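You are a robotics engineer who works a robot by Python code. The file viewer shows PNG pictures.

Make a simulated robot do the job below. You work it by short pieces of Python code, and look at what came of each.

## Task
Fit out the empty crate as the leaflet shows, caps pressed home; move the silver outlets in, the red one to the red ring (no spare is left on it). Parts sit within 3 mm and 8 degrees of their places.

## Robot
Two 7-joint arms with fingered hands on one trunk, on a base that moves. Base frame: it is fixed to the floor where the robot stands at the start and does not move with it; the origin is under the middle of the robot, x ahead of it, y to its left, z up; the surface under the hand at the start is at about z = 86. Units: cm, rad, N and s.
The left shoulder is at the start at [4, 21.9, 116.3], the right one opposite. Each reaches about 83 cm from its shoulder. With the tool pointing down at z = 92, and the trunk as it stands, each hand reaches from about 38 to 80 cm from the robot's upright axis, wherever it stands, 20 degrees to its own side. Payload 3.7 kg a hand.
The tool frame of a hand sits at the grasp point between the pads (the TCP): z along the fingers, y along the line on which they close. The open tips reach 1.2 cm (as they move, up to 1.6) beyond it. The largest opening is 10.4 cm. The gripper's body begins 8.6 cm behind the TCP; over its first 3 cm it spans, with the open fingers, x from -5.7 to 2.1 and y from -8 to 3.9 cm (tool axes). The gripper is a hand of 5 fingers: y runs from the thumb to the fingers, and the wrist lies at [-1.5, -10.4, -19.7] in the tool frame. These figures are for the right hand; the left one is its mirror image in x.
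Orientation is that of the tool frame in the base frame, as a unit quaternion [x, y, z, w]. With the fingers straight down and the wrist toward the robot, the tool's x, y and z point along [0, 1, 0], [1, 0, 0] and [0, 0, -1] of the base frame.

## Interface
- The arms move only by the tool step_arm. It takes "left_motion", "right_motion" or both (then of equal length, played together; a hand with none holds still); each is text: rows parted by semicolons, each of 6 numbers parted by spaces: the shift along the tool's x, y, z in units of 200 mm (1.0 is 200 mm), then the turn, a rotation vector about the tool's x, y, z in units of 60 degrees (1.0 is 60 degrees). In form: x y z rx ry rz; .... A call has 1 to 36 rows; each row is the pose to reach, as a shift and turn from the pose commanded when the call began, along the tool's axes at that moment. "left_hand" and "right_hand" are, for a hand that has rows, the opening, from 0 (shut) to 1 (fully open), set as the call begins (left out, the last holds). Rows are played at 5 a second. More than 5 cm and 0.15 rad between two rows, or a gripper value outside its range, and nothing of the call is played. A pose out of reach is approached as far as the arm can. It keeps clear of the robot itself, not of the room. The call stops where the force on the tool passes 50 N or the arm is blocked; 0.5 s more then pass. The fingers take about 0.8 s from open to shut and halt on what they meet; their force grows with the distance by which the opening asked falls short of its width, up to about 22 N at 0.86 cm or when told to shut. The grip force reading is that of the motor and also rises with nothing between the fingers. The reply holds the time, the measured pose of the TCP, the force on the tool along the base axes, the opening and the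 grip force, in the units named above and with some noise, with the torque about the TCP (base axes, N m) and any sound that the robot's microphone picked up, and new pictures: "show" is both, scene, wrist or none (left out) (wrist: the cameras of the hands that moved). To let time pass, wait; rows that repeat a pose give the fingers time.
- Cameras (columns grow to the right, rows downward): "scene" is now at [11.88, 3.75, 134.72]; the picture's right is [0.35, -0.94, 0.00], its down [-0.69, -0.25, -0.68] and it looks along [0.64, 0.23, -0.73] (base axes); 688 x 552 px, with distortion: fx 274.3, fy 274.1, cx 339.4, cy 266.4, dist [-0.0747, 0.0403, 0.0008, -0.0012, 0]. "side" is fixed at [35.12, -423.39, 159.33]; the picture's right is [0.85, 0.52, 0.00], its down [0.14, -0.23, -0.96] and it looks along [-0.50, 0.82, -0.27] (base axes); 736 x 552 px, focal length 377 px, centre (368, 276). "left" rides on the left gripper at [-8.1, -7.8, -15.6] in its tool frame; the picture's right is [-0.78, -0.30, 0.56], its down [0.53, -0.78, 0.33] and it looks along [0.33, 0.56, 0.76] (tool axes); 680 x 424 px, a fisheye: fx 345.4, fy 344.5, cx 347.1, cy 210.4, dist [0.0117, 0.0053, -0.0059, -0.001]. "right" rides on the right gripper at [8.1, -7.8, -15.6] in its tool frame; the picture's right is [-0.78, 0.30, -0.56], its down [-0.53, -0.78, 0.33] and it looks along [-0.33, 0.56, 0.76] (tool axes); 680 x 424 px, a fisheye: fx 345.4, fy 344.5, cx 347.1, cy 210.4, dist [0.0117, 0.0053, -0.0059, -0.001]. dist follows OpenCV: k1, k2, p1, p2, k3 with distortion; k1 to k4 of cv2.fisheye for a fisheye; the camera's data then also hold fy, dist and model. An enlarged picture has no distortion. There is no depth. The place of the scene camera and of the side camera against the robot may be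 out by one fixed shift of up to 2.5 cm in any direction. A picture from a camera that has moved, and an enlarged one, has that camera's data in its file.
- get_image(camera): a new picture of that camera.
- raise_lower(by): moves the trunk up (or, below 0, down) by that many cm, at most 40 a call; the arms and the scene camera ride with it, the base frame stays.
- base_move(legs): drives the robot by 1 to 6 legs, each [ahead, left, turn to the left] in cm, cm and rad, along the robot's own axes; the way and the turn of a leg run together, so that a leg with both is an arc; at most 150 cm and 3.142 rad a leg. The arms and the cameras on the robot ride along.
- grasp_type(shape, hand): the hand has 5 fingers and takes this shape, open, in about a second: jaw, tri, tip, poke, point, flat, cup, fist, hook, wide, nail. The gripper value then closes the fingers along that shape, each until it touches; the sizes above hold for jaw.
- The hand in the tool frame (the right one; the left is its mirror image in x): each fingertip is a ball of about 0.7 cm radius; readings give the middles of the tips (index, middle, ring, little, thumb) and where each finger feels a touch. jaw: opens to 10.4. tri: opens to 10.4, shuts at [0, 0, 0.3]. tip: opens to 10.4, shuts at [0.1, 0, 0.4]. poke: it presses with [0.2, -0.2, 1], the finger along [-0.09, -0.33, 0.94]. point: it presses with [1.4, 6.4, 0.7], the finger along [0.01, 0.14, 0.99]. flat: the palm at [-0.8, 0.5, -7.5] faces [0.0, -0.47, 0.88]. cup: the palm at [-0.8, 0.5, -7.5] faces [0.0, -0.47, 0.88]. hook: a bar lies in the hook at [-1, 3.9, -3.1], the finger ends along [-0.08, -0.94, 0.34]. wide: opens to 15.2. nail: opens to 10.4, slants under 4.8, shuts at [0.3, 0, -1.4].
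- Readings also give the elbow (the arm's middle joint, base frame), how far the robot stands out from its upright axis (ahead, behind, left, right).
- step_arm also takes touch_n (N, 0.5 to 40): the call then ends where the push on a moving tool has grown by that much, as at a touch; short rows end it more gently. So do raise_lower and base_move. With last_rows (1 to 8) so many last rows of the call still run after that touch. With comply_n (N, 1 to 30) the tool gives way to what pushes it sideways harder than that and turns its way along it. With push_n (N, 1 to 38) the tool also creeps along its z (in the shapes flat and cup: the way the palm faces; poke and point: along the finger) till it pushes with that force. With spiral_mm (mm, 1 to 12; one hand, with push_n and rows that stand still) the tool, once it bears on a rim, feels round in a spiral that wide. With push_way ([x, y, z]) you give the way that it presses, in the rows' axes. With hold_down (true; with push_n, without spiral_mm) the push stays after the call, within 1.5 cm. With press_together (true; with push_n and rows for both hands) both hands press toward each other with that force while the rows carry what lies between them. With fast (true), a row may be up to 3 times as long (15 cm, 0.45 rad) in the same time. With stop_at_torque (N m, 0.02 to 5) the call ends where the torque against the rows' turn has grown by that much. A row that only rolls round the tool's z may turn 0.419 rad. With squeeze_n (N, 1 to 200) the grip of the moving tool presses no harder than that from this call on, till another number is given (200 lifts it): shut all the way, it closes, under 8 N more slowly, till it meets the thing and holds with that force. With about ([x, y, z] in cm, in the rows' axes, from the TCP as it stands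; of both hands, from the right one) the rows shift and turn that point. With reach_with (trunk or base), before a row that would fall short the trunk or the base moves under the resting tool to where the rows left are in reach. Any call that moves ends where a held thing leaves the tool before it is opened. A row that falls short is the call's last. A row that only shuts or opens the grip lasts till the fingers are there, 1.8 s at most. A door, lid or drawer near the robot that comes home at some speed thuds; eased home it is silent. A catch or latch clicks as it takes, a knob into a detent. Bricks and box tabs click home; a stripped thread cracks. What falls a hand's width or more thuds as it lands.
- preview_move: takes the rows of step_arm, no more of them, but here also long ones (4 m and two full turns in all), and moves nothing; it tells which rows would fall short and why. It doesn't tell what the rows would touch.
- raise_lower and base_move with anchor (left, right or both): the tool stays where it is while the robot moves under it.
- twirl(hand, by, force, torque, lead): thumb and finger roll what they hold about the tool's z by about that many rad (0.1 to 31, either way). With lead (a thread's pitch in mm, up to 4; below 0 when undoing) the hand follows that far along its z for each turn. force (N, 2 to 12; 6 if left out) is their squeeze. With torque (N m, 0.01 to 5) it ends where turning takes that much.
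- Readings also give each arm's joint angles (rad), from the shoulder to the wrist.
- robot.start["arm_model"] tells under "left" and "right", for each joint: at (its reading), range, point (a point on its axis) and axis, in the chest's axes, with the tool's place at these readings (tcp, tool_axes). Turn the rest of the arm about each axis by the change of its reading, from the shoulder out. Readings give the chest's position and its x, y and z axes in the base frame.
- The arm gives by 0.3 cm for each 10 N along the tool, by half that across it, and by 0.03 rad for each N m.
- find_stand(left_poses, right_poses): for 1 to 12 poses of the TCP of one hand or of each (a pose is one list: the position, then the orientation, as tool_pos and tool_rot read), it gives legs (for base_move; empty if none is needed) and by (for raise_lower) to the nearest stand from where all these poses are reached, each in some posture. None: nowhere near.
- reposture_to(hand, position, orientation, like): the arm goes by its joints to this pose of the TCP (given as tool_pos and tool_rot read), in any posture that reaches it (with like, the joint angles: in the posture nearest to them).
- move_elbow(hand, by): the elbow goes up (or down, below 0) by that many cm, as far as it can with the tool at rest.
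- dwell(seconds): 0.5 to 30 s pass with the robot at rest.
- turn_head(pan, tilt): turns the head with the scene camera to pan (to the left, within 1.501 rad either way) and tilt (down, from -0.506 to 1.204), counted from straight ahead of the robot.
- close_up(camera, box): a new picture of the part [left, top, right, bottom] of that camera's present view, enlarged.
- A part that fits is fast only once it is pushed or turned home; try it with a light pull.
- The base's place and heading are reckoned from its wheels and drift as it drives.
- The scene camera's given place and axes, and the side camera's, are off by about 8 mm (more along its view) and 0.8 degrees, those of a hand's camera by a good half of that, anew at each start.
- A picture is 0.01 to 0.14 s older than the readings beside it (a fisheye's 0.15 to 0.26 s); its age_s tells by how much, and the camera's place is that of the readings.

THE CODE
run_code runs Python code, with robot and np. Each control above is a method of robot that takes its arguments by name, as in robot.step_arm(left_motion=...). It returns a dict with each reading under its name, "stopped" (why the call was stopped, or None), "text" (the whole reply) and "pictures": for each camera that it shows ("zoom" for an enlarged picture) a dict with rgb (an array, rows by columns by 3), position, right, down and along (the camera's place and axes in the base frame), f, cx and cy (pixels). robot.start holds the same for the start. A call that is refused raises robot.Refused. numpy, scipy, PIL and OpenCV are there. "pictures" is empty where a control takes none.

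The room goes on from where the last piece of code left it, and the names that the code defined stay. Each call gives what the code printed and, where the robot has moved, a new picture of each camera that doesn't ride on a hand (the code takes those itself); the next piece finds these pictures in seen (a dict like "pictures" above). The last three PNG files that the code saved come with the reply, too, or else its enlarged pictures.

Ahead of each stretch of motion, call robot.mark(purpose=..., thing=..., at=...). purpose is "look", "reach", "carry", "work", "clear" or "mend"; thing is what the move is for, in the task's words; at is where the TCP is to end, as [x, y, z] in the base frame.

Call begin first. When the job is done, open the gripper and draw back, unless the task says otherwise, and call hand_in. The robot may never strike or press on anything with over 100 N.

Request:
begin()

```text
The code runs in /workdir/runs/start0.
time: 0.0
left_tool_pos: [36.45, 33.3, 116.95]
left_tool_rot: [0.708, 0.707, -0.001, 0.001]
left_contact_force: [0.6, -0.6, 0.2]
left_ft_torque: [-0.01, -0.03, 0.02]
left_grip_width: 10.34
left_grasp_force: 0.1
left_shape: jaw
left_fingertips: [[-0.58, 5.87, 0.27], [1.04, 5.93, 0.38], [2.7, 6.04, 0.01], [4.28, 5.67, -1.93], [0.02, -5.93, 0.18]]
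left_joint angles: [0.225, 1.941, 0.351, 2.15, 1.806, -1.311, 0.691]
left_elbow: [3.06, 51.63, 128.79]
right_tool_pos: [42.27, -5.93, 110.24]
right_tool_rot: [0.707, 0.707, -0.002, 0.0]
right_contact_force: [0.8, -0.9, -0.4]
right_ft_torque: [0.0, 0.02, 0.02]
right_grip_width: 10.35
right_grasp_force: 0.0
right_shape: jaw
right_fingertips: [[0.58, 5.73, 0.29], [-1.14, 5.93, 0.42], [-2.79, 5.86, -0.05], [-4.3, 5.7, -1.86], [0.0, -5.9, 0.18]]
right_joint angles: [1.716, 0.504, -1.23, 2.098, 1.225, -1.85, 1.47]
right_elbow: [32.35, -35.46, 121.25]
trunk travel left (down, up): [-40.0, 7.1]
robot x, y, heading: [-0.44, -0.3, 0.003]
stands out: [49.8, 34.4, 59.1, 42.3]
chest position: [0.03, 0.13, 116.21]
chest axes: [[1.0, 0.0, -0.0012], [0.0, 1.0, -0.0012], [0.0012, 0.0012, 1.0]]
head pan, tilt: [0.353, 0.824]
at 0 s; pictures: scene, side
```

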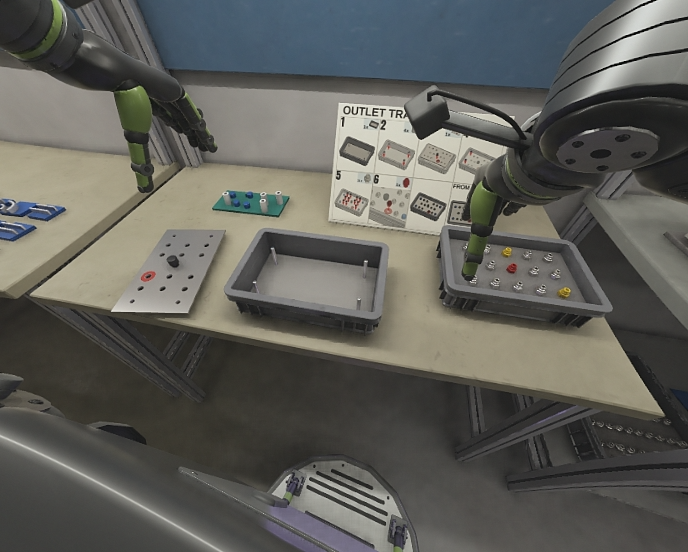

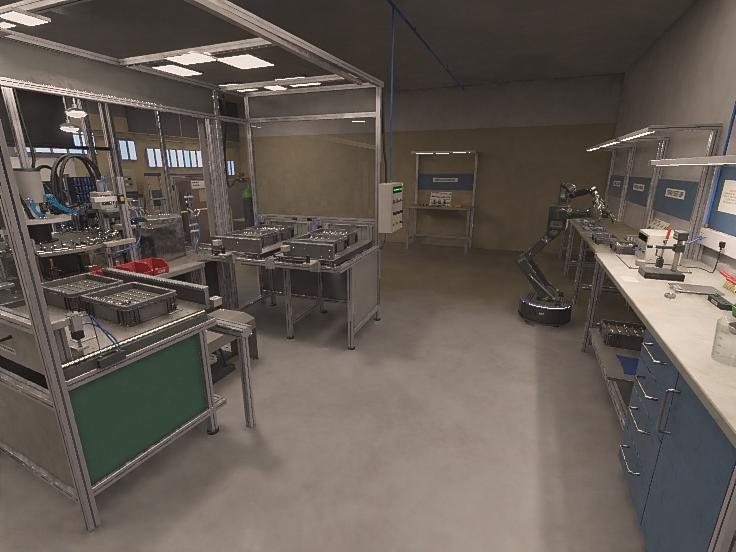

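```python
import numpy as np, cv2
from PIL import Image
print(robot.start.keys())
print(robot.start['pictures']['scene'].keys())
def save(p,name):
    Image.fromarray(p['rgb']).save(name)
z=robot.close_up(camera='scene',box=[325,95,495,240]); print(z['text']); print({k:v for k,v in z['pictures']['zoom'].items() if k!='rgb'}, z['pictures']['zoom']['rgb'].shape)
save(z['pictures']['zoom'],'a.png')
z=robot.close_up(camera='scene',box=[200,175,300,230]);save(z['pictures']['zoom'],'b.png')
z=robot.close_up(camera='scene',box=[100,215,240,325]);save(z['pictures']['zoom'],'c.png')
print(robot.start['arm_model'])
```

```text
dict_keys(['stopped', 'text', 'time', 'left_tool_pos', 'left_tool_rot', 'left_contact_force', 'left_ft_torque', 'left_grip_width', 'left_grasp_force', 'left_shape', 'left_fingertips', 'left_joint angles', 'left_elbow', 'right_tool_pos', 'right_tool_rot', 'right_contact_force', 'right_ft_torque', 'right_grip_width', 'right_grasp_force', 'right_shape', 'right_fingertips', 'right_joint angles', 'right_elbow', 'trunk travel left (down, up)', 'robot x, y, heading', 'stands out', 'chest position', 'chest axes', 'head pan, tilt', 'pictures', 'arm_model'])
dict_keys(['position', 'right', 'down', 'along', 'f', 'cx', 'cy', 'fy', 'dist', 'model', 'age_s', 'rgb'])
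3.61 times; it has an f, cx and cy of its own
{'position': array([ 11.88,   3.75, 134.72]), 'right': array([ 3.457e-01, -9.383e-01,  8.000e-04]), 'down': array([-0.6894, -0.2546, -0.6781]), 'along': array([ 0.6365,  0.2339, -0.7349]), 'f': 990.8, 'cx': 78.3, 'cy': 643.2, 'age_s': 0.088} (548, 688, 3)
{'left': {'at': [0.22462, 1.94011, 0.35133, 2.15112, 1.80607, -1.31127, 0.69063], 'range': [[-1.15192, 2.96706], [-0.40143, 2.56563], [-2.56563, 2.56563], [0.03491, 2.51327], [-2.86234, 2.86234], [-2.00713, 2.00713], [-3.00197, 3.00197]], 'point': [[3.86, 14.92, 0.08], [3.86, 21.77, 0.09], [3.09, 30.64, 3.45], [2.99, 51.09, 12.33], [10.8, 46.74, 15.78], [25.72, 34.49, 20.63], [29.04, 34.49, 16.25]], 'axis': [[0.0, -1.0, -0.0012], [0.9746, -0.0003, 0.2238], [0.0808, -0.9321, -0.353], [0.5314, 0.3399, -0.7759], [-0.7495, 0.6155, -0.2437], [-0.5077, -0.7707, -0.385], [-0.603, -0.0013, 0.7978]], 'slides': [False, False, False, False, False, False, False], 'tcp': [36.2, 33.02, 0.92], 'tool_axes': [[-0.0006, 1.0, 0.0012], [1.0, 0.0006, 0.0014], [0.0014, 0.0012, -1.0]]}, 'right': {'at': [1.71583, 0.5037, -1.23028, 2.09754, 1.2247, -1.85005, 1.46957], 'range': [[-1.15192, 2.96706], [-0.40143, 2.56563], [-2.56563, 2.56563], [0.03491, 2.51327], [-2.86234, 2.86234], [-2.00713, 2.00713], [-3.00197, 3.00197]], 'point': [[3.86, -15.21, 0.04], [3.86, -22.06, 0.04], [12.11, -26.65, 1.24], [32.15, -35.73, 4.86], [33.22, -26.77, 8.1], [31.46, -7.74, 13.68], [34.77, -7.74, 9.29]], 'axis': [[0.0, -1.0, -0.0012], [0.1457, 0.0012, -0.9893], [0.8664, -0.4829, 0.127], [-0.2969, -0.2936, 0.9086], [-0.0886, 0.9559, 0.28], [0.7937, -0.1021, 0.5997], [0.6029, 0.0012, -0.7978]], 'slides': [False, False, False, False, False, False, False], 'tcp': [41.93, -6.21, -6.03], 'tool_axes': [[0.0001, 1.0, 0.0016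], [1.0, -0.0001, 0.0014], [0.0014, 0.0016, -1.0]]}}
at 0 s; pictures: a.png, b.png, c.png
```

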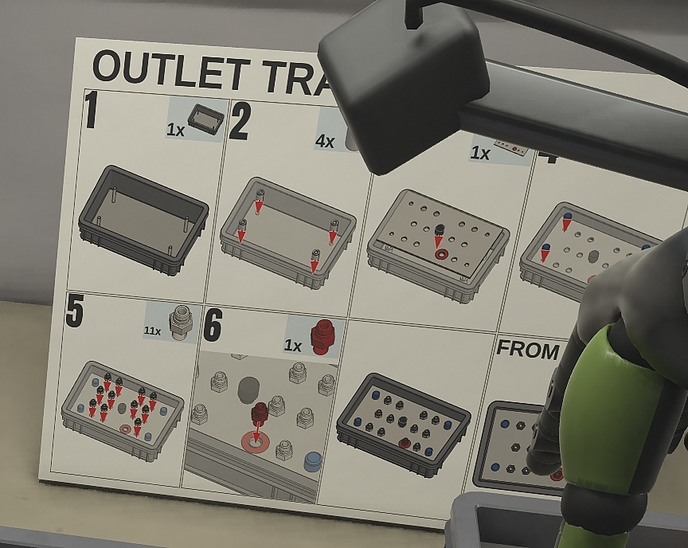

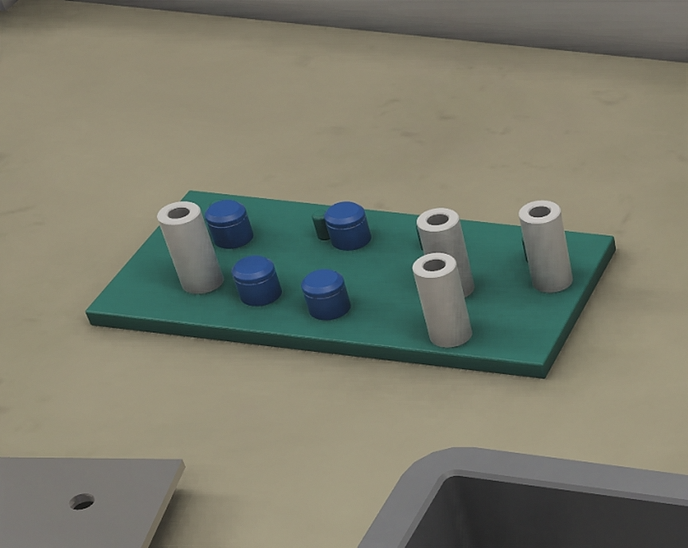

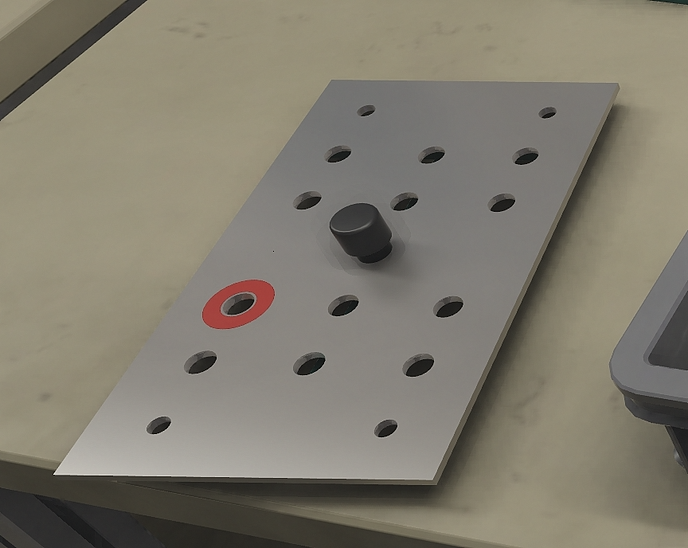

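```python
z=robot.close_up(camera='scene',box=[215,215,400,345]);save(z['pictures']['zoom'],'a.png')
z=robot.close_up(camera='scene',box=[430,215,620,345]);save(z['pictures']['zoom'],'b.png')
r=robot.get_image(camera='right'); l=robot.get_image(camera='left')
Image.fromarray(np.vstack([l['pictures']['left']['rgb'],r['pictures']['right']['rgb']])).save('c.png')
print({k:v for k,v in r['pictures']['right'].items() if k!='rgb'})
print({k:v for k,v in l['pictures']['left'].items() if k!='rgb'})
print({k:v for k,v in robot.start['pictures']['scene'].items() if k!='rgb'})
print([m for m in dir(robot) if not m.startswith('_')])
```

```text
{'position': array([ 34.31,   2.08, 125.52]), 'right': array([ 0.2968, -0.7748,  0.5584]), 'down': array([-0.7774, -0.5355, -0.3298]), 'along': array([ 0.5545, -0.3363, -0.7613]), 'f': 345.4, 'cx': 347.1, 'cy': 210.4, 'fy': 344.5, 'dist': array([ 0.0117,  0.0053, -0.0059, -0.001 ]), 'model': 'fisheye', 'age_s': 0.211}
{'position': array([ 28.81,  25.21, 132.62]), 'right': array([-0.2967, -0.7774, -0.5546]), 'down': array([-0.7774,  0.5339, -0.3325]), 'along': array([ 0.5547,  0.3324, -0.7628]), 'f': 345.4, 'cx': 347.1, 'cy': 210.4, 'fy': 344.5, 'dist': array([ 0.0117,  0.0053, -0.0059, -0.001 ]), 'model': 'fisheye', 'age_s': 0.239}
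{'position': array([ 11.88,   3.75, 134.72]), 'right': array([ 3.457e-01, -9.383e-01,  8.000e-04]), 'down': array([-0.6894, -0.2546, -0.6781]), 'along': array([ 0.6365,  0.2339, -0.7349]), 'f': 274.3, 'cx': 339.4, 'cy': 266.4, 'fy': 274.1, 'dist': array([-0.0747,  0.0403,  0.0008, -0.0012,  0.    ]), 'model': 'radial', 'age_s': 0.088}
['Refused', 'start']
at 0 s; pictures: a.png, b.png, c.png
```

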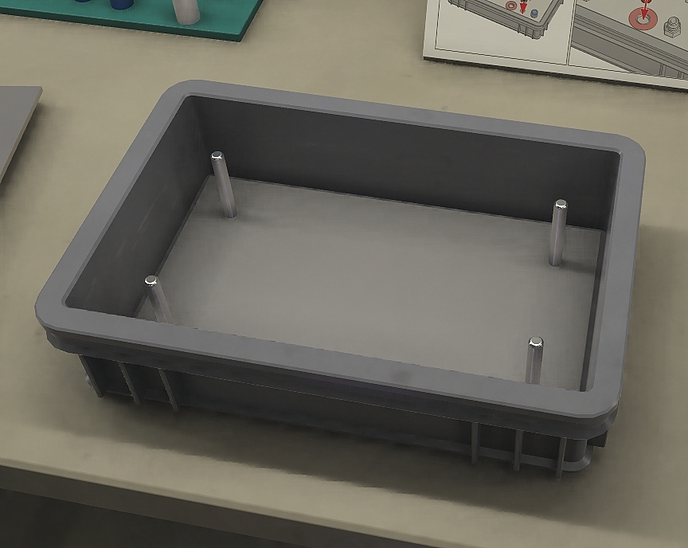

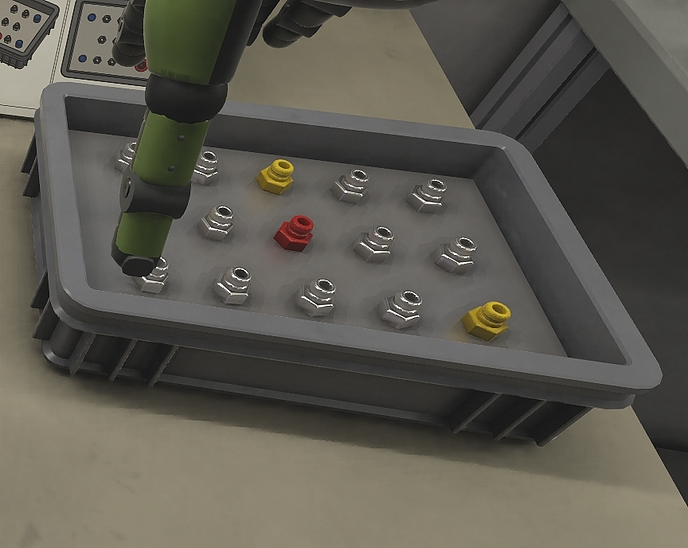

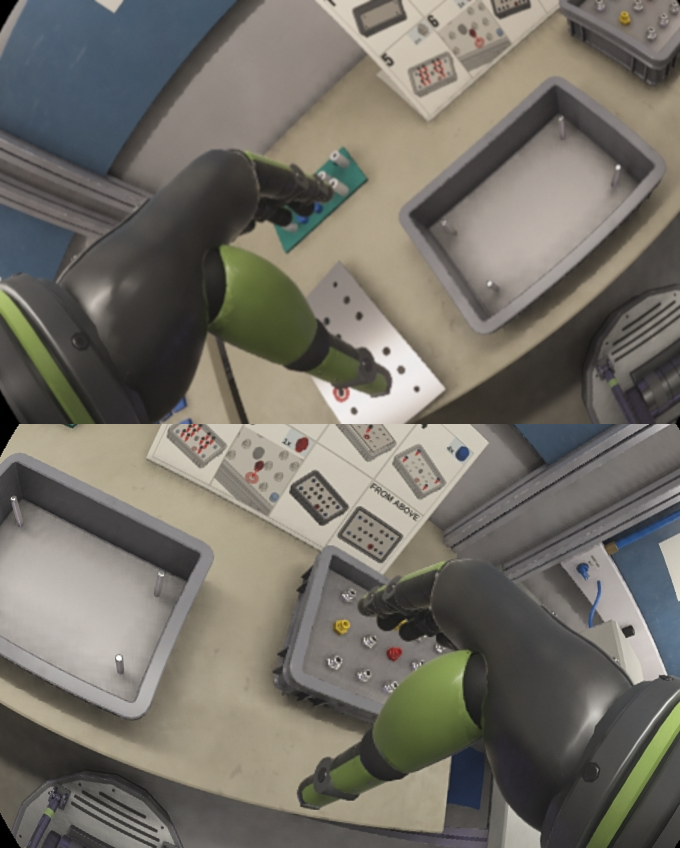

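```python
z=robot.close_up(camera='right',box=[320,50,430,150]);save(z['pictures']['zoom'],'a.png');print(z['text'])
z=robot.close_up(camera='right',box=[370,0,490,90]);save(z['pictures']['zoom'],'b.png')
z=robot.close_up(camera='scene',box=[365,168,475,228]);save(z['pictures']['zoom'],'c.png')
```

```text
5.66 times; it has an f, cx and cy of its own
at 0 s; pictures: a.png, b.png, c.png
```

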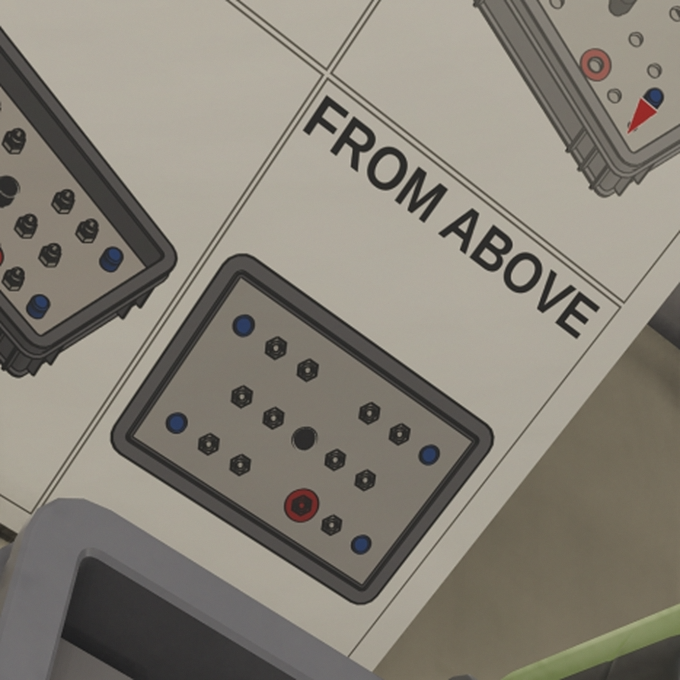

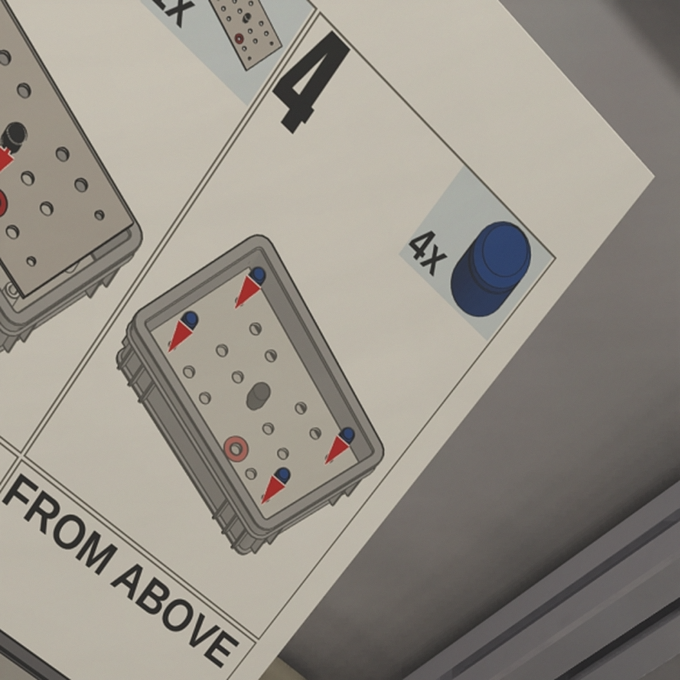

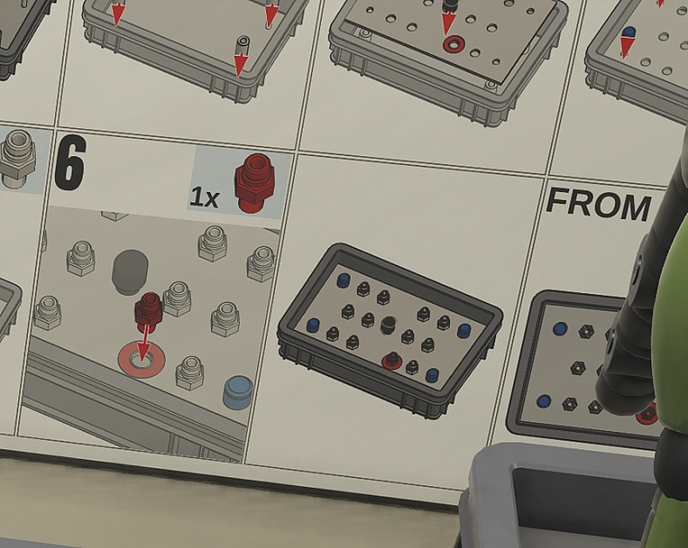

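```python
z=robot.close_up(camera='scene',box=[372,115,462,180]);save(z['pictures']['zoom'],'a.png')
z=robot.close_up(camera='scene',box=[328,170,418,228]);save(z['pictures']['zoom'],'b.png')
z=robot.close_up(camera='right',box=[265,320,440,200][0:1]+[115,440,300]);save(z['pictures']['zoom'],'c.png')
```

```text
at 0 s; pictures: a.png, b.png, c.png
```

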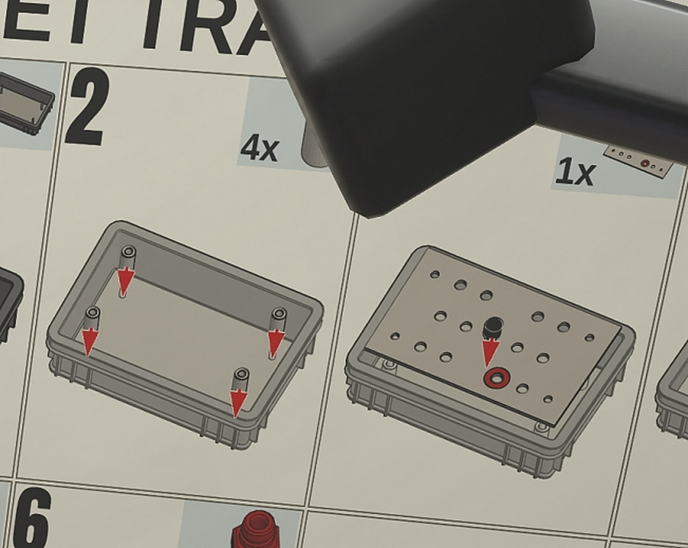

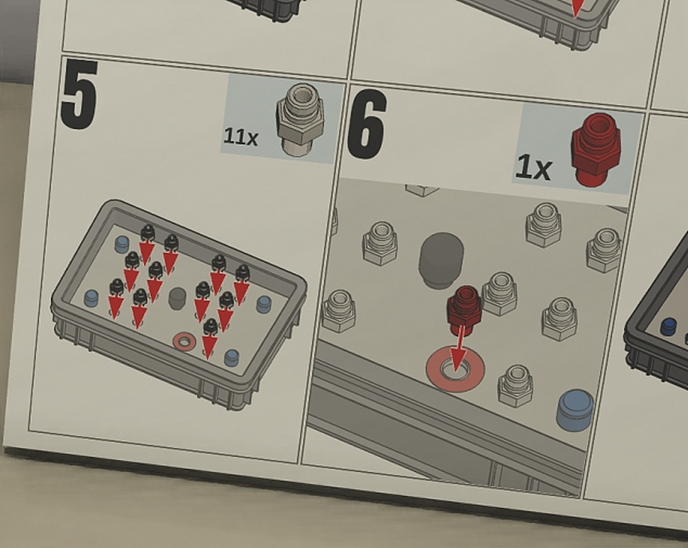

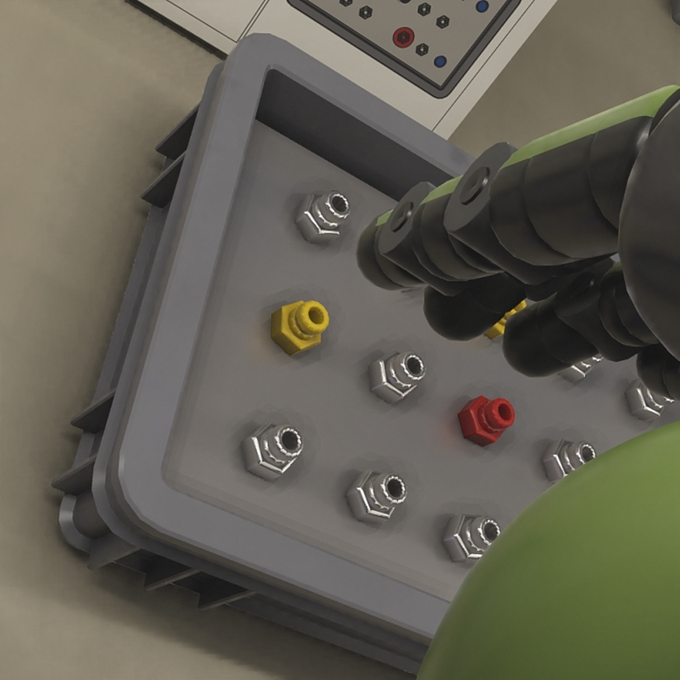

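```python
from scipy.spatial.transform import Rotation as Rot
from scipy.optimize import least_squares
import pickle
np.set_printoptions(precision=3,suppress=True,linewidth=160)
PICS={}
state=dict(robot.start)
def zoom(cam,box,name,sv=True):
    box=[int(round(b)) for b in box]
    z=robot.close_up(camera=cam,box=box)
    p=z['pictures']['zoom']; p=dict(p); p['cam']=cam; p['box']=box
    p['keys']=[k for k in z.keys()]
    PICS[name]=p
    if sv: save(p,name+'.png')
    return p
def camR(p):
    R=np.array([p['right'],p['down'],p['along']],float).T
    u,s,vt=np.linalg.svd(R); return u@vt
def ray(p,u,v):
    fy=p.get('fy',p['f'])
    m=p.get('model',None)
    if m=='fisheye':
        K=np.array([[p['f'],0,p['cx']],[0,fy,p['cy']],[0,0,1.]])
        x=cv2.fisheye.undistortPoints(np.array([[[u,v]]],float),K,np.array(p['dist'],float))[0,0]
    elif m=='radial':
        K=np.array([[p['f'],0,p['cx']],[0,fy,p['cy']],[0,0,1.]])
        x=cv2.undistortPointsIter(np.array([[[u,v]]],float),K,np.array(p['dist'],float),None,None,(3,50,1e-9))[0,0]
    else: x=np.array([(u-p['cx'])/p['f'],(v-p['cy'])/fy])
    d=camR(p)@np.array([x[0],x[1],1.]); return np.array(p['position'],float),d/np.linalg.norm(d)
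def proj(p,X):
    X=np.atleast_2d(np.array(X,float)); c=(X-p['position'])@camR(p)
    fy=p.get('fy',p['f']); m=p.get('model',None)
    K=np.array([[p['f'],0,p['cx']],[0,fy,p['cy']],[0,0,1.]])
    if m=='fisheye':
        return cv2.fisheye.projectPoints(c[None],np.zeros(3),np.zeros(3),K,np.array(p['dist'],float))[0][0]
    if m=='radial':
        return cv2.projectPoints(c,np.zeros(3),np.zeros(3),K,np.array(p['dist'],float))[0][:,0]
    return np.c_[c[:,0]/c[:,2]*p['f']+p['cx'],c[:,1]/c[:,2]*fy+p['cy']]
def onz(p,u,v,z):
    o,d=ray(p,u,v); return o+d*(z-o[2])/d[2]
def tri(obs):
    A=np.zeros((3,3));b=np.zeros(3);rs=[]
    for p,u,v in obs:
        o,d=ray(p,u,v);M=np.eye(3)-np.outer(d,d);A+=M;b+=M@o;rs.append((o,M))
    X=np.linalg.solve(A,b); return X,[float(np.linalg.norm(M@(X-o))) for o,M in rs]
zoom('scene',[240,225,385,325],'s_crate')
zoom('left',[425,100,640,315],'l_crate')
zoom('right',[0,55,190,265],'r_crate')
for k in ['s_crate','l_crate','r_crate']: print({a:b for a,b in PICS[k].items() if a!='rgb'})
```

```text
{'position': array([ 11.88,   3.75, 134.72]), 'right': array([ 0.346, -0.938,  0.001]), 'down': array([-0.689, -0.255, -0.678]), 'along': array([ 0.636,  0.234, -0.735]), 'f': 1289.9, 'cx': 472.3, 'cy': 233.0, 'age_s': 0.088, 'cam': 'scene', 'box': [240, 225, 385, 325], 'keys': ['stopped', 'text', '4.70 times; it has an f, cx and cy of its own', 'pictures']}
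{'position': array([ 28.81,  25.21, 132.62]), 'right': array([-0.297, -0.777, -0.555]), 'down': array([-0.777,  0.534, -0.333]), 'along': array([ 0.555,  0.332, -0.763]), 'f': 719.7, 'cx': -165.1, 'cy': 349.0, 'age_s': 0.239, 'cam': 'left', 'box': [425, 100, 640, 315], 'keys': ['stopped', 'text', '2.08 times; it has an f, cx and cy of its own', 'pictures']}
{'position': array([ 34.31,   2.08, 125.52]), 'right': array([ 0.297, -0.775,  0.558]), 'down': array([-0.777, -0.535, -0.33 ]), 'along': array([ 0.554, -0.336, -0.761]), 'f': 538.4, 'cx': 944.2, 'cy': 485.3, 'age_s': 0.211, 'cam': 'right', 'box': [0, 55, 190, 265], 'keys': ['stopped', 'text', '1.56 times; it has an f, cx and cy of its own', 'pictures']}
at 0 s; pictures: s_crate.png, l_crate.png, r_crate.png
```

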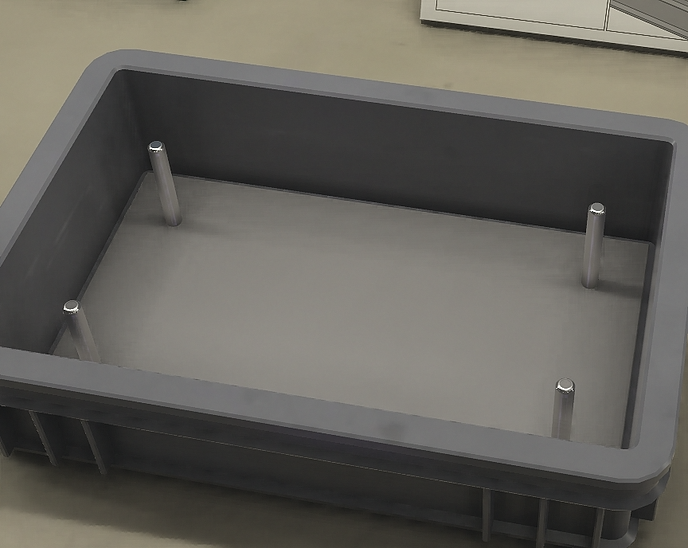

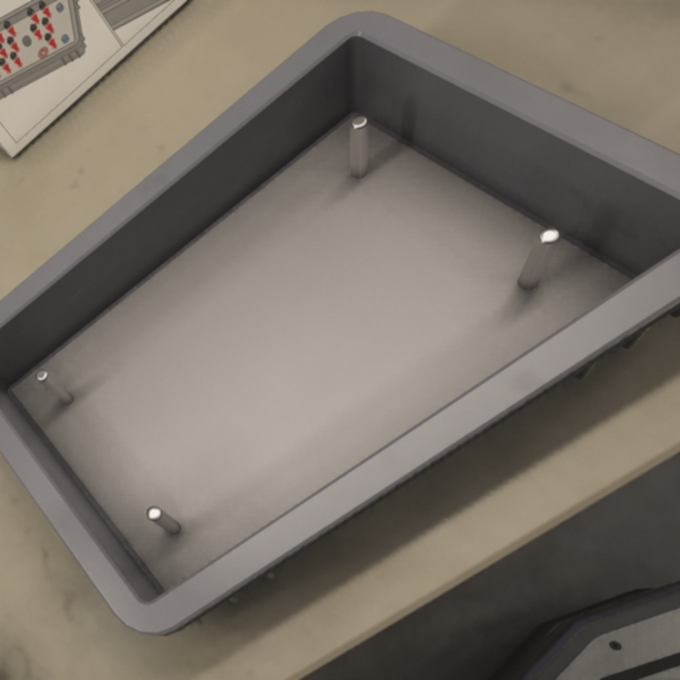

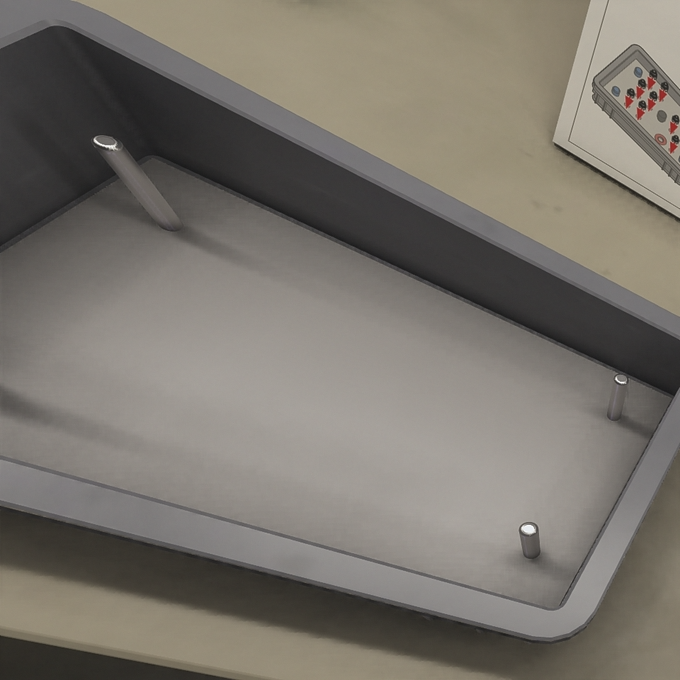

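```python
S,L,Rr=PICS['s_crate'],PICS['l_crate'],PICS['r_crate']
ob={'BL':[(S,156,146),(L,42,375),(Rr,106,141)],'BR':[(S,597,207),(L,360,121),(Rr,621,378)],'FR':[(S,565.5,384),(L,549,235),(Rr,528.5,528)],'FL':[(S,71,305),(L,154,513)],
'BLb':[(S,173,221),(L,68,399),(Rr,173,226)],'BRb':[(S,590,284),(L,359,174),(Rr,615,415)],'FRb':[(L,527,285),(Rr,532,553)],
'rimBL':[(S,118,69),(Rr,52,25)],'rimBR':[(S,674,142),(L,357,35)],'rimFR':[(S,632,450),(Rr,558,611)],'floorBL':[(S,147,171),(Rr,152,155)],'floorBR':[(S,654,243),(L,354,115),(Rr,675,394)]}
for k,o in ob.items():
    print(k,tri(o), tri(o[1:]) if len(o)==3 else '')
```

```text
BL (array([47.652, 31.074, 93.094]), [1.4470982441371323, 0.46429613669404185, 1.0593723305050107]) (array([48.194, 30.815, 91.816]), [0.10713195639716008, 0.1071319563971669])
BR (array([50.309, 10.628, 94.043]), [1.4603950197412952, 0.26922970112582795, 1.363103026365529]) (array([51.401,  9.721, 91.956]), [0.18767444484148132, 0.18767444484148518])
FR (array([40.915,  9.15 , 93.806]), [1.4283896254650312, 0.2993734501546829, 1.3711401119055147]) (array([41.481,  8.164, 91.56 ]), [0.1760458890291361, 0.17604588902913154])
FL (array([36.764, 29.13 , 96.064]), [0.40534068239374466, 0.40534068239375065]) 
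BLb (array([47.672, 31.079, 87.973]), [1.5430032485636367, 0.43923130706845265, 1.1677190592929778]) (array([48.296, 30.866, 86.338]), [0.08789982485992444, 0.08789982485992963])
BRb (array([50.449, 10.613, 88.772]), [1.4541552633588821, 0.3233846351839389, 1.3744036618003161]) (array([51.567,  9.705, 86.367]), [0.2545415751447352, 0.25454157514474063])
FRb (array([41.505,  8.151, 85.879]), [0.20042156898619826, 0.20042156898619864]) 
rimBL (array([52.36 , 37.061, 91.939]), [1.01578928622029, 1.0157892862202875]) 
rimBR (array([51.936,  9.379, 97.652]), [0.1279965011347059, 0.12799650113470692]) 
rimFR (array([38.245,  5.835, 94.934]), [1.4196855651393172, 1.4196855651393125]) 
floorBL (array([52.407, 36.8  , 84.817]), [1.0673851588315133, 1.0673851588314973]) 
floorBR (array([53.831,  8.583, 88.98 ]), [1.3213221485684377, 0.4147407557374016, 1.3122493476860375]) (array([55.099,  7.643, 86.676]), [0.3832162858224704, 0.38321628582247197])
at 0 s; pictures: none, as the robot has not moved
```

```python
zoom('left',[265,140,375,255],'l_tray')
zoom('left',[300,255,450,424],'l_plate')
zoom('left',[560,0,680,85],'l_src')
zoom('scene',[200,175,300,230],'s_tray',False)
zoom('scene',[105,222,232,322],'s_plate',False)
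for k in ['l_tray','l_plate','l_src']: print({a:b for a,b in PICS[k].items() if a in('f','cx','cy')},PICS[k]['rgb'].shape)
```

```text
{'f': 1979.2, 'cx': 501.2, 'cy': 417.2} (680, 680, 3)
{'f': 1125.8, 'cx': 229.7, 'cy': -147.0} (680, 680, 3)
{'f': 398.5, 'cx': -174.8, 'cy': 854.5} (680, 680, 3)
at 0 s; pictures: l_tray.png, l_plate.png, l_src.png
```

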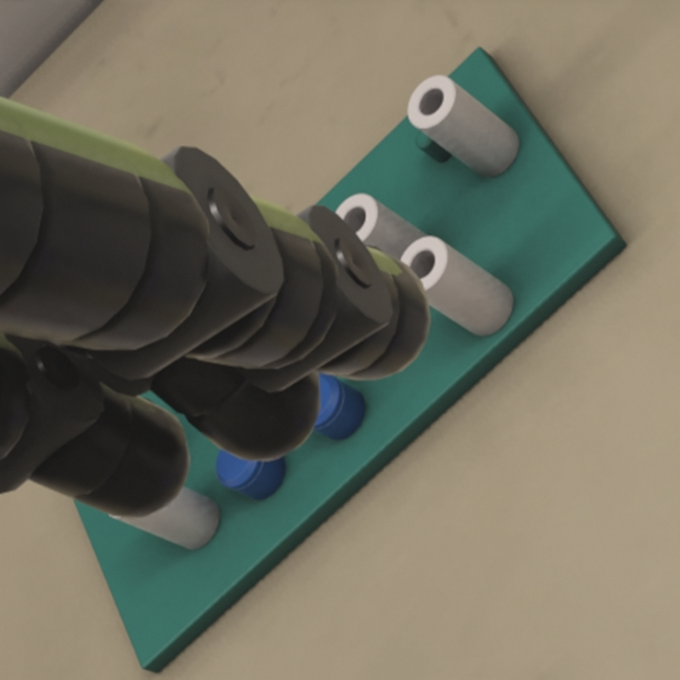

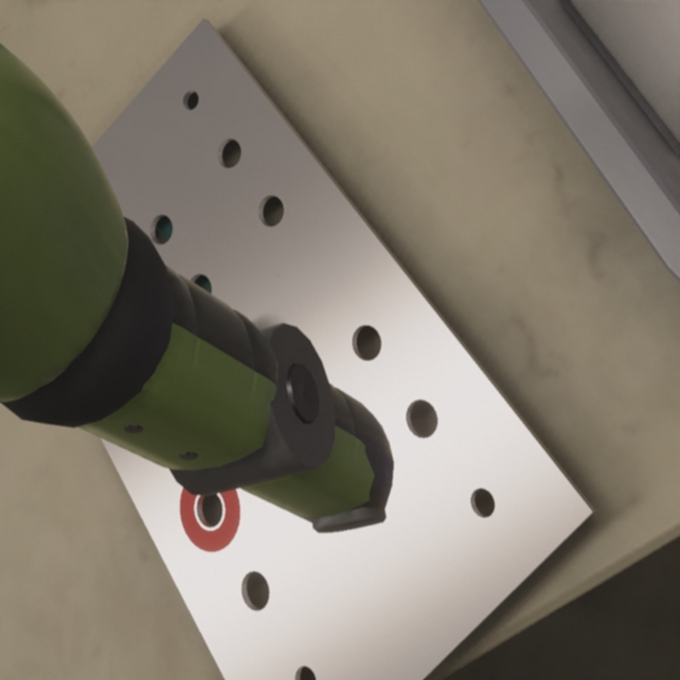

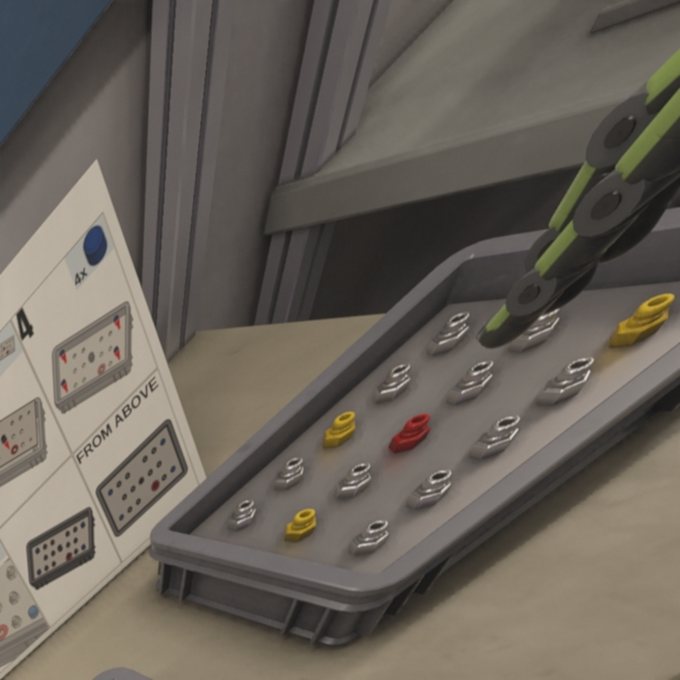

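```python
save(PICS['s_plate'],'s_plate.png')
zoom('scene',[460,230,580,310],'s_src')
zoom('right',[320,155,430,275],'r_src')
```

```text
at 0 s; pictures: s_plate.png, s_src.png, r_src.png
```

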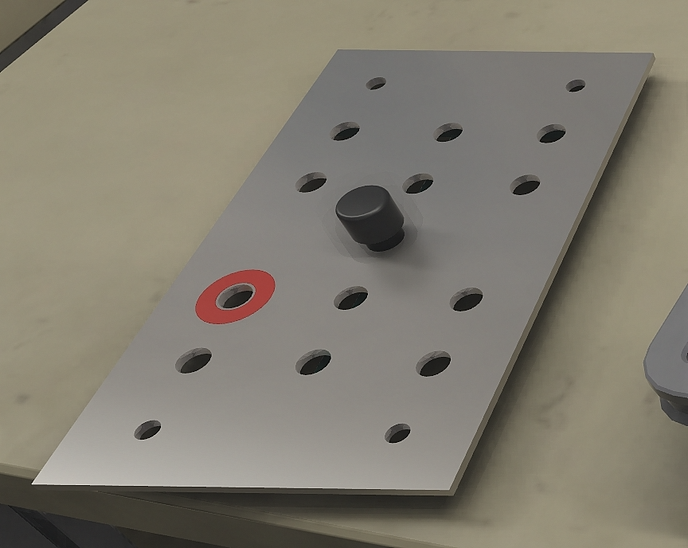

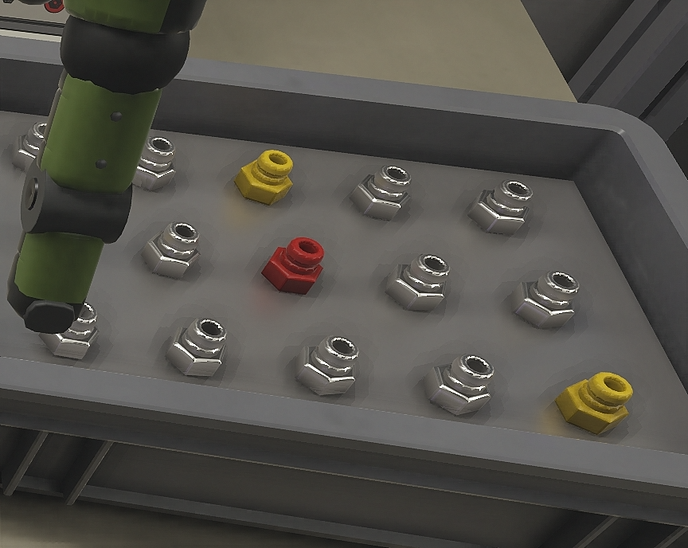

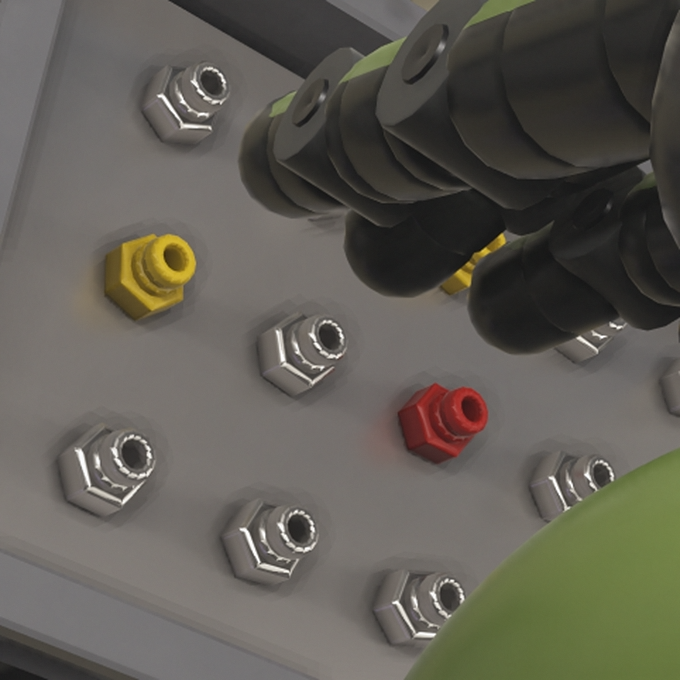

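```python
OBS=[]  # (pic name, point name, u, v, sigma px)
def add(pic,d,s=1.5):
    for k,(u,v) in d.items(): OBS.append((pic,k,u,v,s))
add('s_src',{'o01':(160,147),'o02':(276,159),'o03':(397,174.5),'o04':(518,189),'o11':(185,231),'o12':(307,247),'o13':(435,263),'o14':(563,280.5),'o21':(210,327),'o22':(342,345),'o23':(477.5,364),'o24':(611,382.5)})
add('r_src',{'o00':(211,80),'o10':(174,258),'o11':(327,336),'o12':(470,408),'o13':(600,472),'o20':(134,453),'o21':(299,528),'o22':(450,596)})
add('l_src',{'o00':(247.5,504),'o01':(294.5,462),'o02':(346,416),'o03':(401,368.5),'o04':(460,318),'o10':(305,513),'o11':(361,467.5),'o12':(420,419),'o13':(483.5,367),'o20':(378,525),'o21':(441.5,475),'o22':(509,422),'o23':(581,364),'o24':(659,301)})
add('s_plate',{'pFR':(576,85.5),'pNR':(398,433.5),'ph02':(552,133),'ph12':(525.5,185),'ph01':(449,132),'ph22':(466.5,299),'ph32':(433.5,363.5),'ph20':(235.5,296),'ph30':(194,360.5),'pcFR':(653,53),'pcNR':(452,490)})
add('l_plate',{'pFR':(191,100),'pNR':(483,502.5),'ph02':(230.5,153.5),'ph12':(271.5,211),'ph01':(162,229),'ph22':(367,342.5),'ph32':(421.5,418.5),'ph20':(209.5,510),'ph30':(255,590.5),'pcFR':(205,18),'pcNR':(594,511)})
add('s_tray',{'sB':(438,218),'sC':(434,264),'sD':(540,210),'tBR':(615,236),'tFR':(545,366),'tFL':(86,312)})
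add('l_tray',{'sD':(431.5,101.5),'sB':(356,218),'sC':(423,263),'tBR':(479,47),'tFR':(619,238),'tFL':(143,667)})
add('s_crate',{'BL':(156,146),'BR':(597,207),'FR':(565.5,384),'FL':(71,305)})
add('l_crate',{'BL':(42,375),'BR':(360,121),'FR':(549,235),'FL':(154,513)})
add('r_crate',{'BL':(106,141),'BR':(621,378),'FR':(528.5,528)})
CORR={'scene':np.zeros(6),'left':np.zeros(6),'right':np.zeros(6)}
def cor(p,c=None):
    if c is None: c=CORR[p['cam']]
    R=camR(p); q={k:v for k,v in p.items()}
    q['position']=np.array(p['position'],float)+R@c[:3]
    R2=R@Rot.from_rotvec(c[3:]).as_matrix()
    q['right'],q['down'],q['along']=R2[:,0],R2[:,1],R2[:,2]
    return q
PTS={}
def BA(level_groups=(),verbose=True):
    names=sorted({o[1] for o in OBS if sum(1 for q in OBS if q[1]==o[1])>1})
    obs=[o for o in OBS if o[1] in names]
    X0=np.array([tri([(cor(PICS[o[0]]),o[2],o[3]) for o in obs if o[1]==n])[0] for n in names])
    cams=['scene','left','right']
    x0=np.r_[np.concatenate([CORR[c] for c in cams]),X0.ravel()]
    pics=sorted({o[0] for o in obs})
    def res(x):
        C={c:x[6*i:6*i+6] for i,c in enumerate(cams)}; X=x[18:].reshape(-1,3); r=[]
        for pn in pics:
            oo=[o for o in obs if o[0]==pn]
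            q=cor(PICS[pn],C[PICS[pn]['cam']])
            uv=proj(q,X[[names.index(o[1]) for o in oo]])
            r.append(((uv-np.array([[o[2],o[3]] for o in oo]))/np.array([[o[4]] for o in oo])).ravel())
        r.append(C['scene']/np.r_[[1.6]*3,[0.008]*3])
        for c in cams[1:]: r.append(C[c]/np.r_[0.25,0.25,0.35,[0.005]*3])
        for g in level_groups:
            zz=X[[names.index(n) for n in g if n in names],2]; r.append((zz-zz.mean())/0.03)
        return np.concatenate(r)
    s=least_squares(res,x0,x_scale=np.r_[np.tile([1,1,1,.02,.02,.02],3),np.ones(X0.size)])
    for i,c in enumerate(cams): CORR[c]=s.x[6*i:6*i+6]
    for n,X in zip(names,s.x[18:].reshape(-1,3)): PTS[n]=X
    cov=np.linalg.inv(s.jac.T@s.jac); sd=np.sqrt(np.diag(cov))
    if verbose:
        print('rms',np.sqrt(np.mean(s.fun**2)),'max',np.abs(s.fun).max())
        for i,c in enumerate(cams): print(c,CORR[c][:3],np.degrees(CORR[c][3:]),sd[6*i:6*i+3],np.degrees(sd[6*i+3:6*i+6]))
        for i,n in enumerate(names): print(n,PTS[n],sd[18+3*i:21+3*i])
    return s
LG=[['BL','BR','FL','FR'],['o%d%d'%(i,j) for i in range(3) for j in range(5)],['sB','sC','sD'],['tBR','tFR','tFL'],['pFR','pNR','ph02','ph12','ph01','ph22','ph32','ph20','ph30','pcFR','pcNR']]
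s=BA(LG)
```

```text
rms 0.34100574147045987 max 1.2553326374405063
scene [ 2.009  1.485 -1.06 ] [0.063 0.233 0.157] [0.267 0.346 0.368] [0.188 0.198 0.168]
left [-0.045 -0.108  0.017] [-0.168 -0.174 -0.294] [0.235 0.217 0.242] [0.19  0.176 0.175]
right [-0.113  0.033 -0.064] [-0.204  0.041  0.159] [0.222 0.213 0.291] [0.236 0.195 0.192]
BL [48.299 30.95  91.682] [0.387 0.345 0.678]
BR [51.609  9.801 91.688] [0.427 0.23  0.677]
FL [38.236 29.414 91.685] [0.275 0.321 0.677]
FR [41.534  8.247 91.681] [0.3   0.232 0.677]
o00 [ 64.479 -11.09   92.436] [0.637 0.475 0.689]
o01 [ 64.971 -15.531  92.428] [0.65  0.548 0.689]
o02 [ 65.803 -20.053  92.435] [0.665 0.617 0.689]
o03 [ 66.523 -24.632  92.429] [0.68  0.689 0.69 ]
o04 [ 67.241 -29.143  92.43 ] [0.694 0.761 0.69 ]
o10 [ 59.374 -11.87   92.429] [0.555 0.483 0.689]
o11 [ 60.079 -16.37   92.43 ] [0.57  0.554 0.689]
o12 [ 60.807 -20.883  92.433] [0.585 0.627 0.689]
o13 [ 61.579 -25.414  92.431] [0.601 0.701 0.69 ]
o20 [ 54.352 -12.658  92.431] [0.478 0.492 0.689]
o21 [ 55.061 -17.169  92.437] [0.493 0.564 0.689]
o22 [ 55.787 -21.688  92.435] [0.508 0.637 0.689]
o23 [ 56.546 -26.225  92.428] [0.528 0.708 0.69 ]
o24 [ 57.232 -30.642  92.438] [0.543 0.779 0.69 ]
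pFR [50.766 51.905 87.167] [0.444 0.653 0.755]
pNR [30.487 44.856 87.167] [0.258 0.533 0.755]
pcFR [54.27  49.764 87.168] [0.492 0.621 0.755]
pcNR [29.039 40.933 87.167] [0.253 0.473 0.754]
ph01 [45.719 55.517 87.168] [0.383 0.708 0.755]
ph02 [47.362 50.691 87.169] [0.398 0.631 0.755]
ph12 [43.983 49.538 87.167] [0.356 0.611 0.755]
ph20 [33.882 56.874 87.169] [0.284 0.724 0.755]
ph22 [37.244 47.206 87.168] [0.289 0.571 0.755]
ph30 [30.532 55.683 87.166] [0.274 0.704 0.755]
ph32 [33.869 46.048 87.167] [0.268 0.552 0.755]
sB [69.341 46.275 90.085] [0.729 0.581 0.729]
sC [66.204 44.63  90.083] [0.676 0.552 0.728]
sD [71.423 42.446 90.082] [0.761 0.524 0.729]
tBR [76.075 41.713 86.114] [0.844 0.521 0.793]
tFL [62.474 61.194 86.113] [0.634 0.823 0.794]
tFR [65.871 39.92  86.115] [0.673 0.484 0.793]
at 0 s; pictures: none, as the robot has not moved
```

```python
C=lambda n: cor(PICS[n])
st=C('s_tray'); zt=PTS['sB'][2]; ztr=PTS['tBR'][2]
print('sA',onz(st,179,212,zt))
def diam(p,a,b,z): return np.linalg.norm(onz(p,*a,z)-onz(p,*b,z))
print('spacer od',diam(st,(413,264),(456,264),zt),'id',diam(st,(423.5,265),(445.5,265),zt))
lt=C('l_tray')
print('cap tops', tri([(st,254,267),(lt,240,462)]))
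for n,uv in {'c1':(227,210),'c2':(345,212),'c3':(254,267),'c4':(323,279)}.items():
    print(n,[onz(st,*uv,z) for z in (87.7,88.0)])
print('cap d',diam(st,(233,270),(276,272),87.7))
print('cap base',[onz(st,*uv,ztr) for uv in [(232,237),(349,239),(259,293),(328,307)]])
print('spacer base',[onz(st,*uv,ztr) for uv in [(202,282),(449,335),(549,281)]])
sp=C('s_plate'); zp=PTS['pFR'][2]
for n,uv in {'FL':(376,83.5),'FR':(576,85.5),'NL':(147.5,430),'NR':(398,433.5),'cFL':(337,49.5),'cNL':(32,484),'knobbase':(385,239)}.items(): print(n,onz(sp,*uv,zp))
print('knob top',[onz(sp,362,201,z) for z in (89.5,90,90.5)], diam(sp,(336,208),(389,196),90))
print('hole d',diam(sp,(296,366),(331,358),zp),'corner hole',diam(sp,(385,436),(411,430),zp))
sc=C('s_crate');lc=C('l_crate');rc=C('r_crate')
for k,o in {'BLb':[(sc,173,221),(lc,68,399),(rc,173,226)],'BRb':[(sc,590,284),(lc,359,174),(rc,615,415)],'FRb':[(lc,527,285),(rc,532,553)],
'rimBL':[(sc,118,69),(rc,52,25)],'rimBR':[(sc,674,142),(lc,357,35)],'rimFR':[(sc,632,450),(rc,558,611)],'floorBL':[(sc,147,171),(rc,152,155)],'floorBR':[(sc,654,243),(lc,354,115),(rc,675,394)]}.items(): print(k,tri(o))
print('rimFL',onz(lc,143,604,93.3))
print('pin d',diam(sc,(556,386),(575.5,386),91.6))
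ss=C('s_src'); rs=C('r_src'); ls=C('l_src')
print('src rim',tri([(ss,622,131),(ls,470,256)]),'floor',tri([(ss,575,181),(ls,449,303)]))
print('outlet top d',diam(ss,(289,245),(325,250),92.3),'hex',diam(ss,(263,265),(323,267),91.2))
```

```text
sA [65.825 57.235 90.085]
spacer od 1.825891193022716 id 0.9335708102312451
cap tops (array([65.894, 54.19 , 87.879]), [0.057470640543850544, 0.057470640543854715])
c1 [array([69.683, 58.257, 87.7  ]), array([69.306, 57.891, 88.   ])]
c2 [array([71.419, 53.03 , 87.7  ]), array([71.031, 52.698, 88.   ])]
c3 [array([66.168, 54.377, 87.7  ]), array([65.813, 54.037, 88.   ])]
c4 [array([66.425, 50.964, 87.7  ]), array([66.069, 50.645, 88.   ])]
cap d 1.9599067400717733
cap base [array([69.795, 58.596, 86.114]), array([71.544, 53.334, 86.114]), array([66.358, 54.758, 86.114]), array([66.499, 51.211, 86.114])]
spacer base [array([66.201, 57.708, 86.114]), array([66.517, 45.006, 86.114]), array([71.728, 42.851, 86.114])]
FL [47.39  61.544 87.167]
FR [50.753 51.894 87.167]
NL [27.131 54.526 87.167]
NR [30.473 44.856 87.167]
cFL [48.846 65.435 87.167]
cNL [23.614 56.63  87.167]
knobbase [38.903 53.217 87.167]
knob top [array([39.02 , 53.306, 89.5  ]), array([38.707, 52.727, 90.   ]), array([38.394, 52.149, 90.5  ])] 2.149922436335289
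hole d 1.356651997312352 corner hole 0.9789550056857779
BLb (array([48.383, 31.032, 86.228]), [0.07480505212198223, 0.02916905539932356, 0.04891887081155436])
BRb (array([51.738,  9.784, 86.135]), [0.02208999025987888, 0.049151375610790166, 0.06384356563076925])
FRb (array([41.56 ,  8.227, 85.954]), [0.0006962263440810281, 0.000696226344068039])
rimBL (array([50.907, 34.169, 93.444]), [0.0212379353994697, 0.021237935399463993])
rimBR (array([55.418,  7.349, 93.176]), [0.053920114751288314, 0.05392011475131688])
rimFR (array([38.346,  4.666, 93.247]), [0.05643038988744646, 0.056430389887447474])
floorBL (array([51.204, 34.267, 86.191]), [0.03189720351369925, 0.031897203513716235])
floorBR (array([55.463,  7.622, 86.145]), [0.10320893832322349, 0.17009132506634617, 0.20987500572490114])
rimFL [34.274 31.894 93.3  ]
pin d 0.7961840010933396
src rim (array([ 71.558, -33.235,  93.207]), [0.025071362804375354, 0.0250713628043557]) floor (array([ 71.319, -32.976,  90.479]), [0.05084517138138306, 0.05084517138138754])
outlet top d 1.3194608113317647 hex 2.3412362273826313
at 0 s; pictures: none, as the robot has not moved
```

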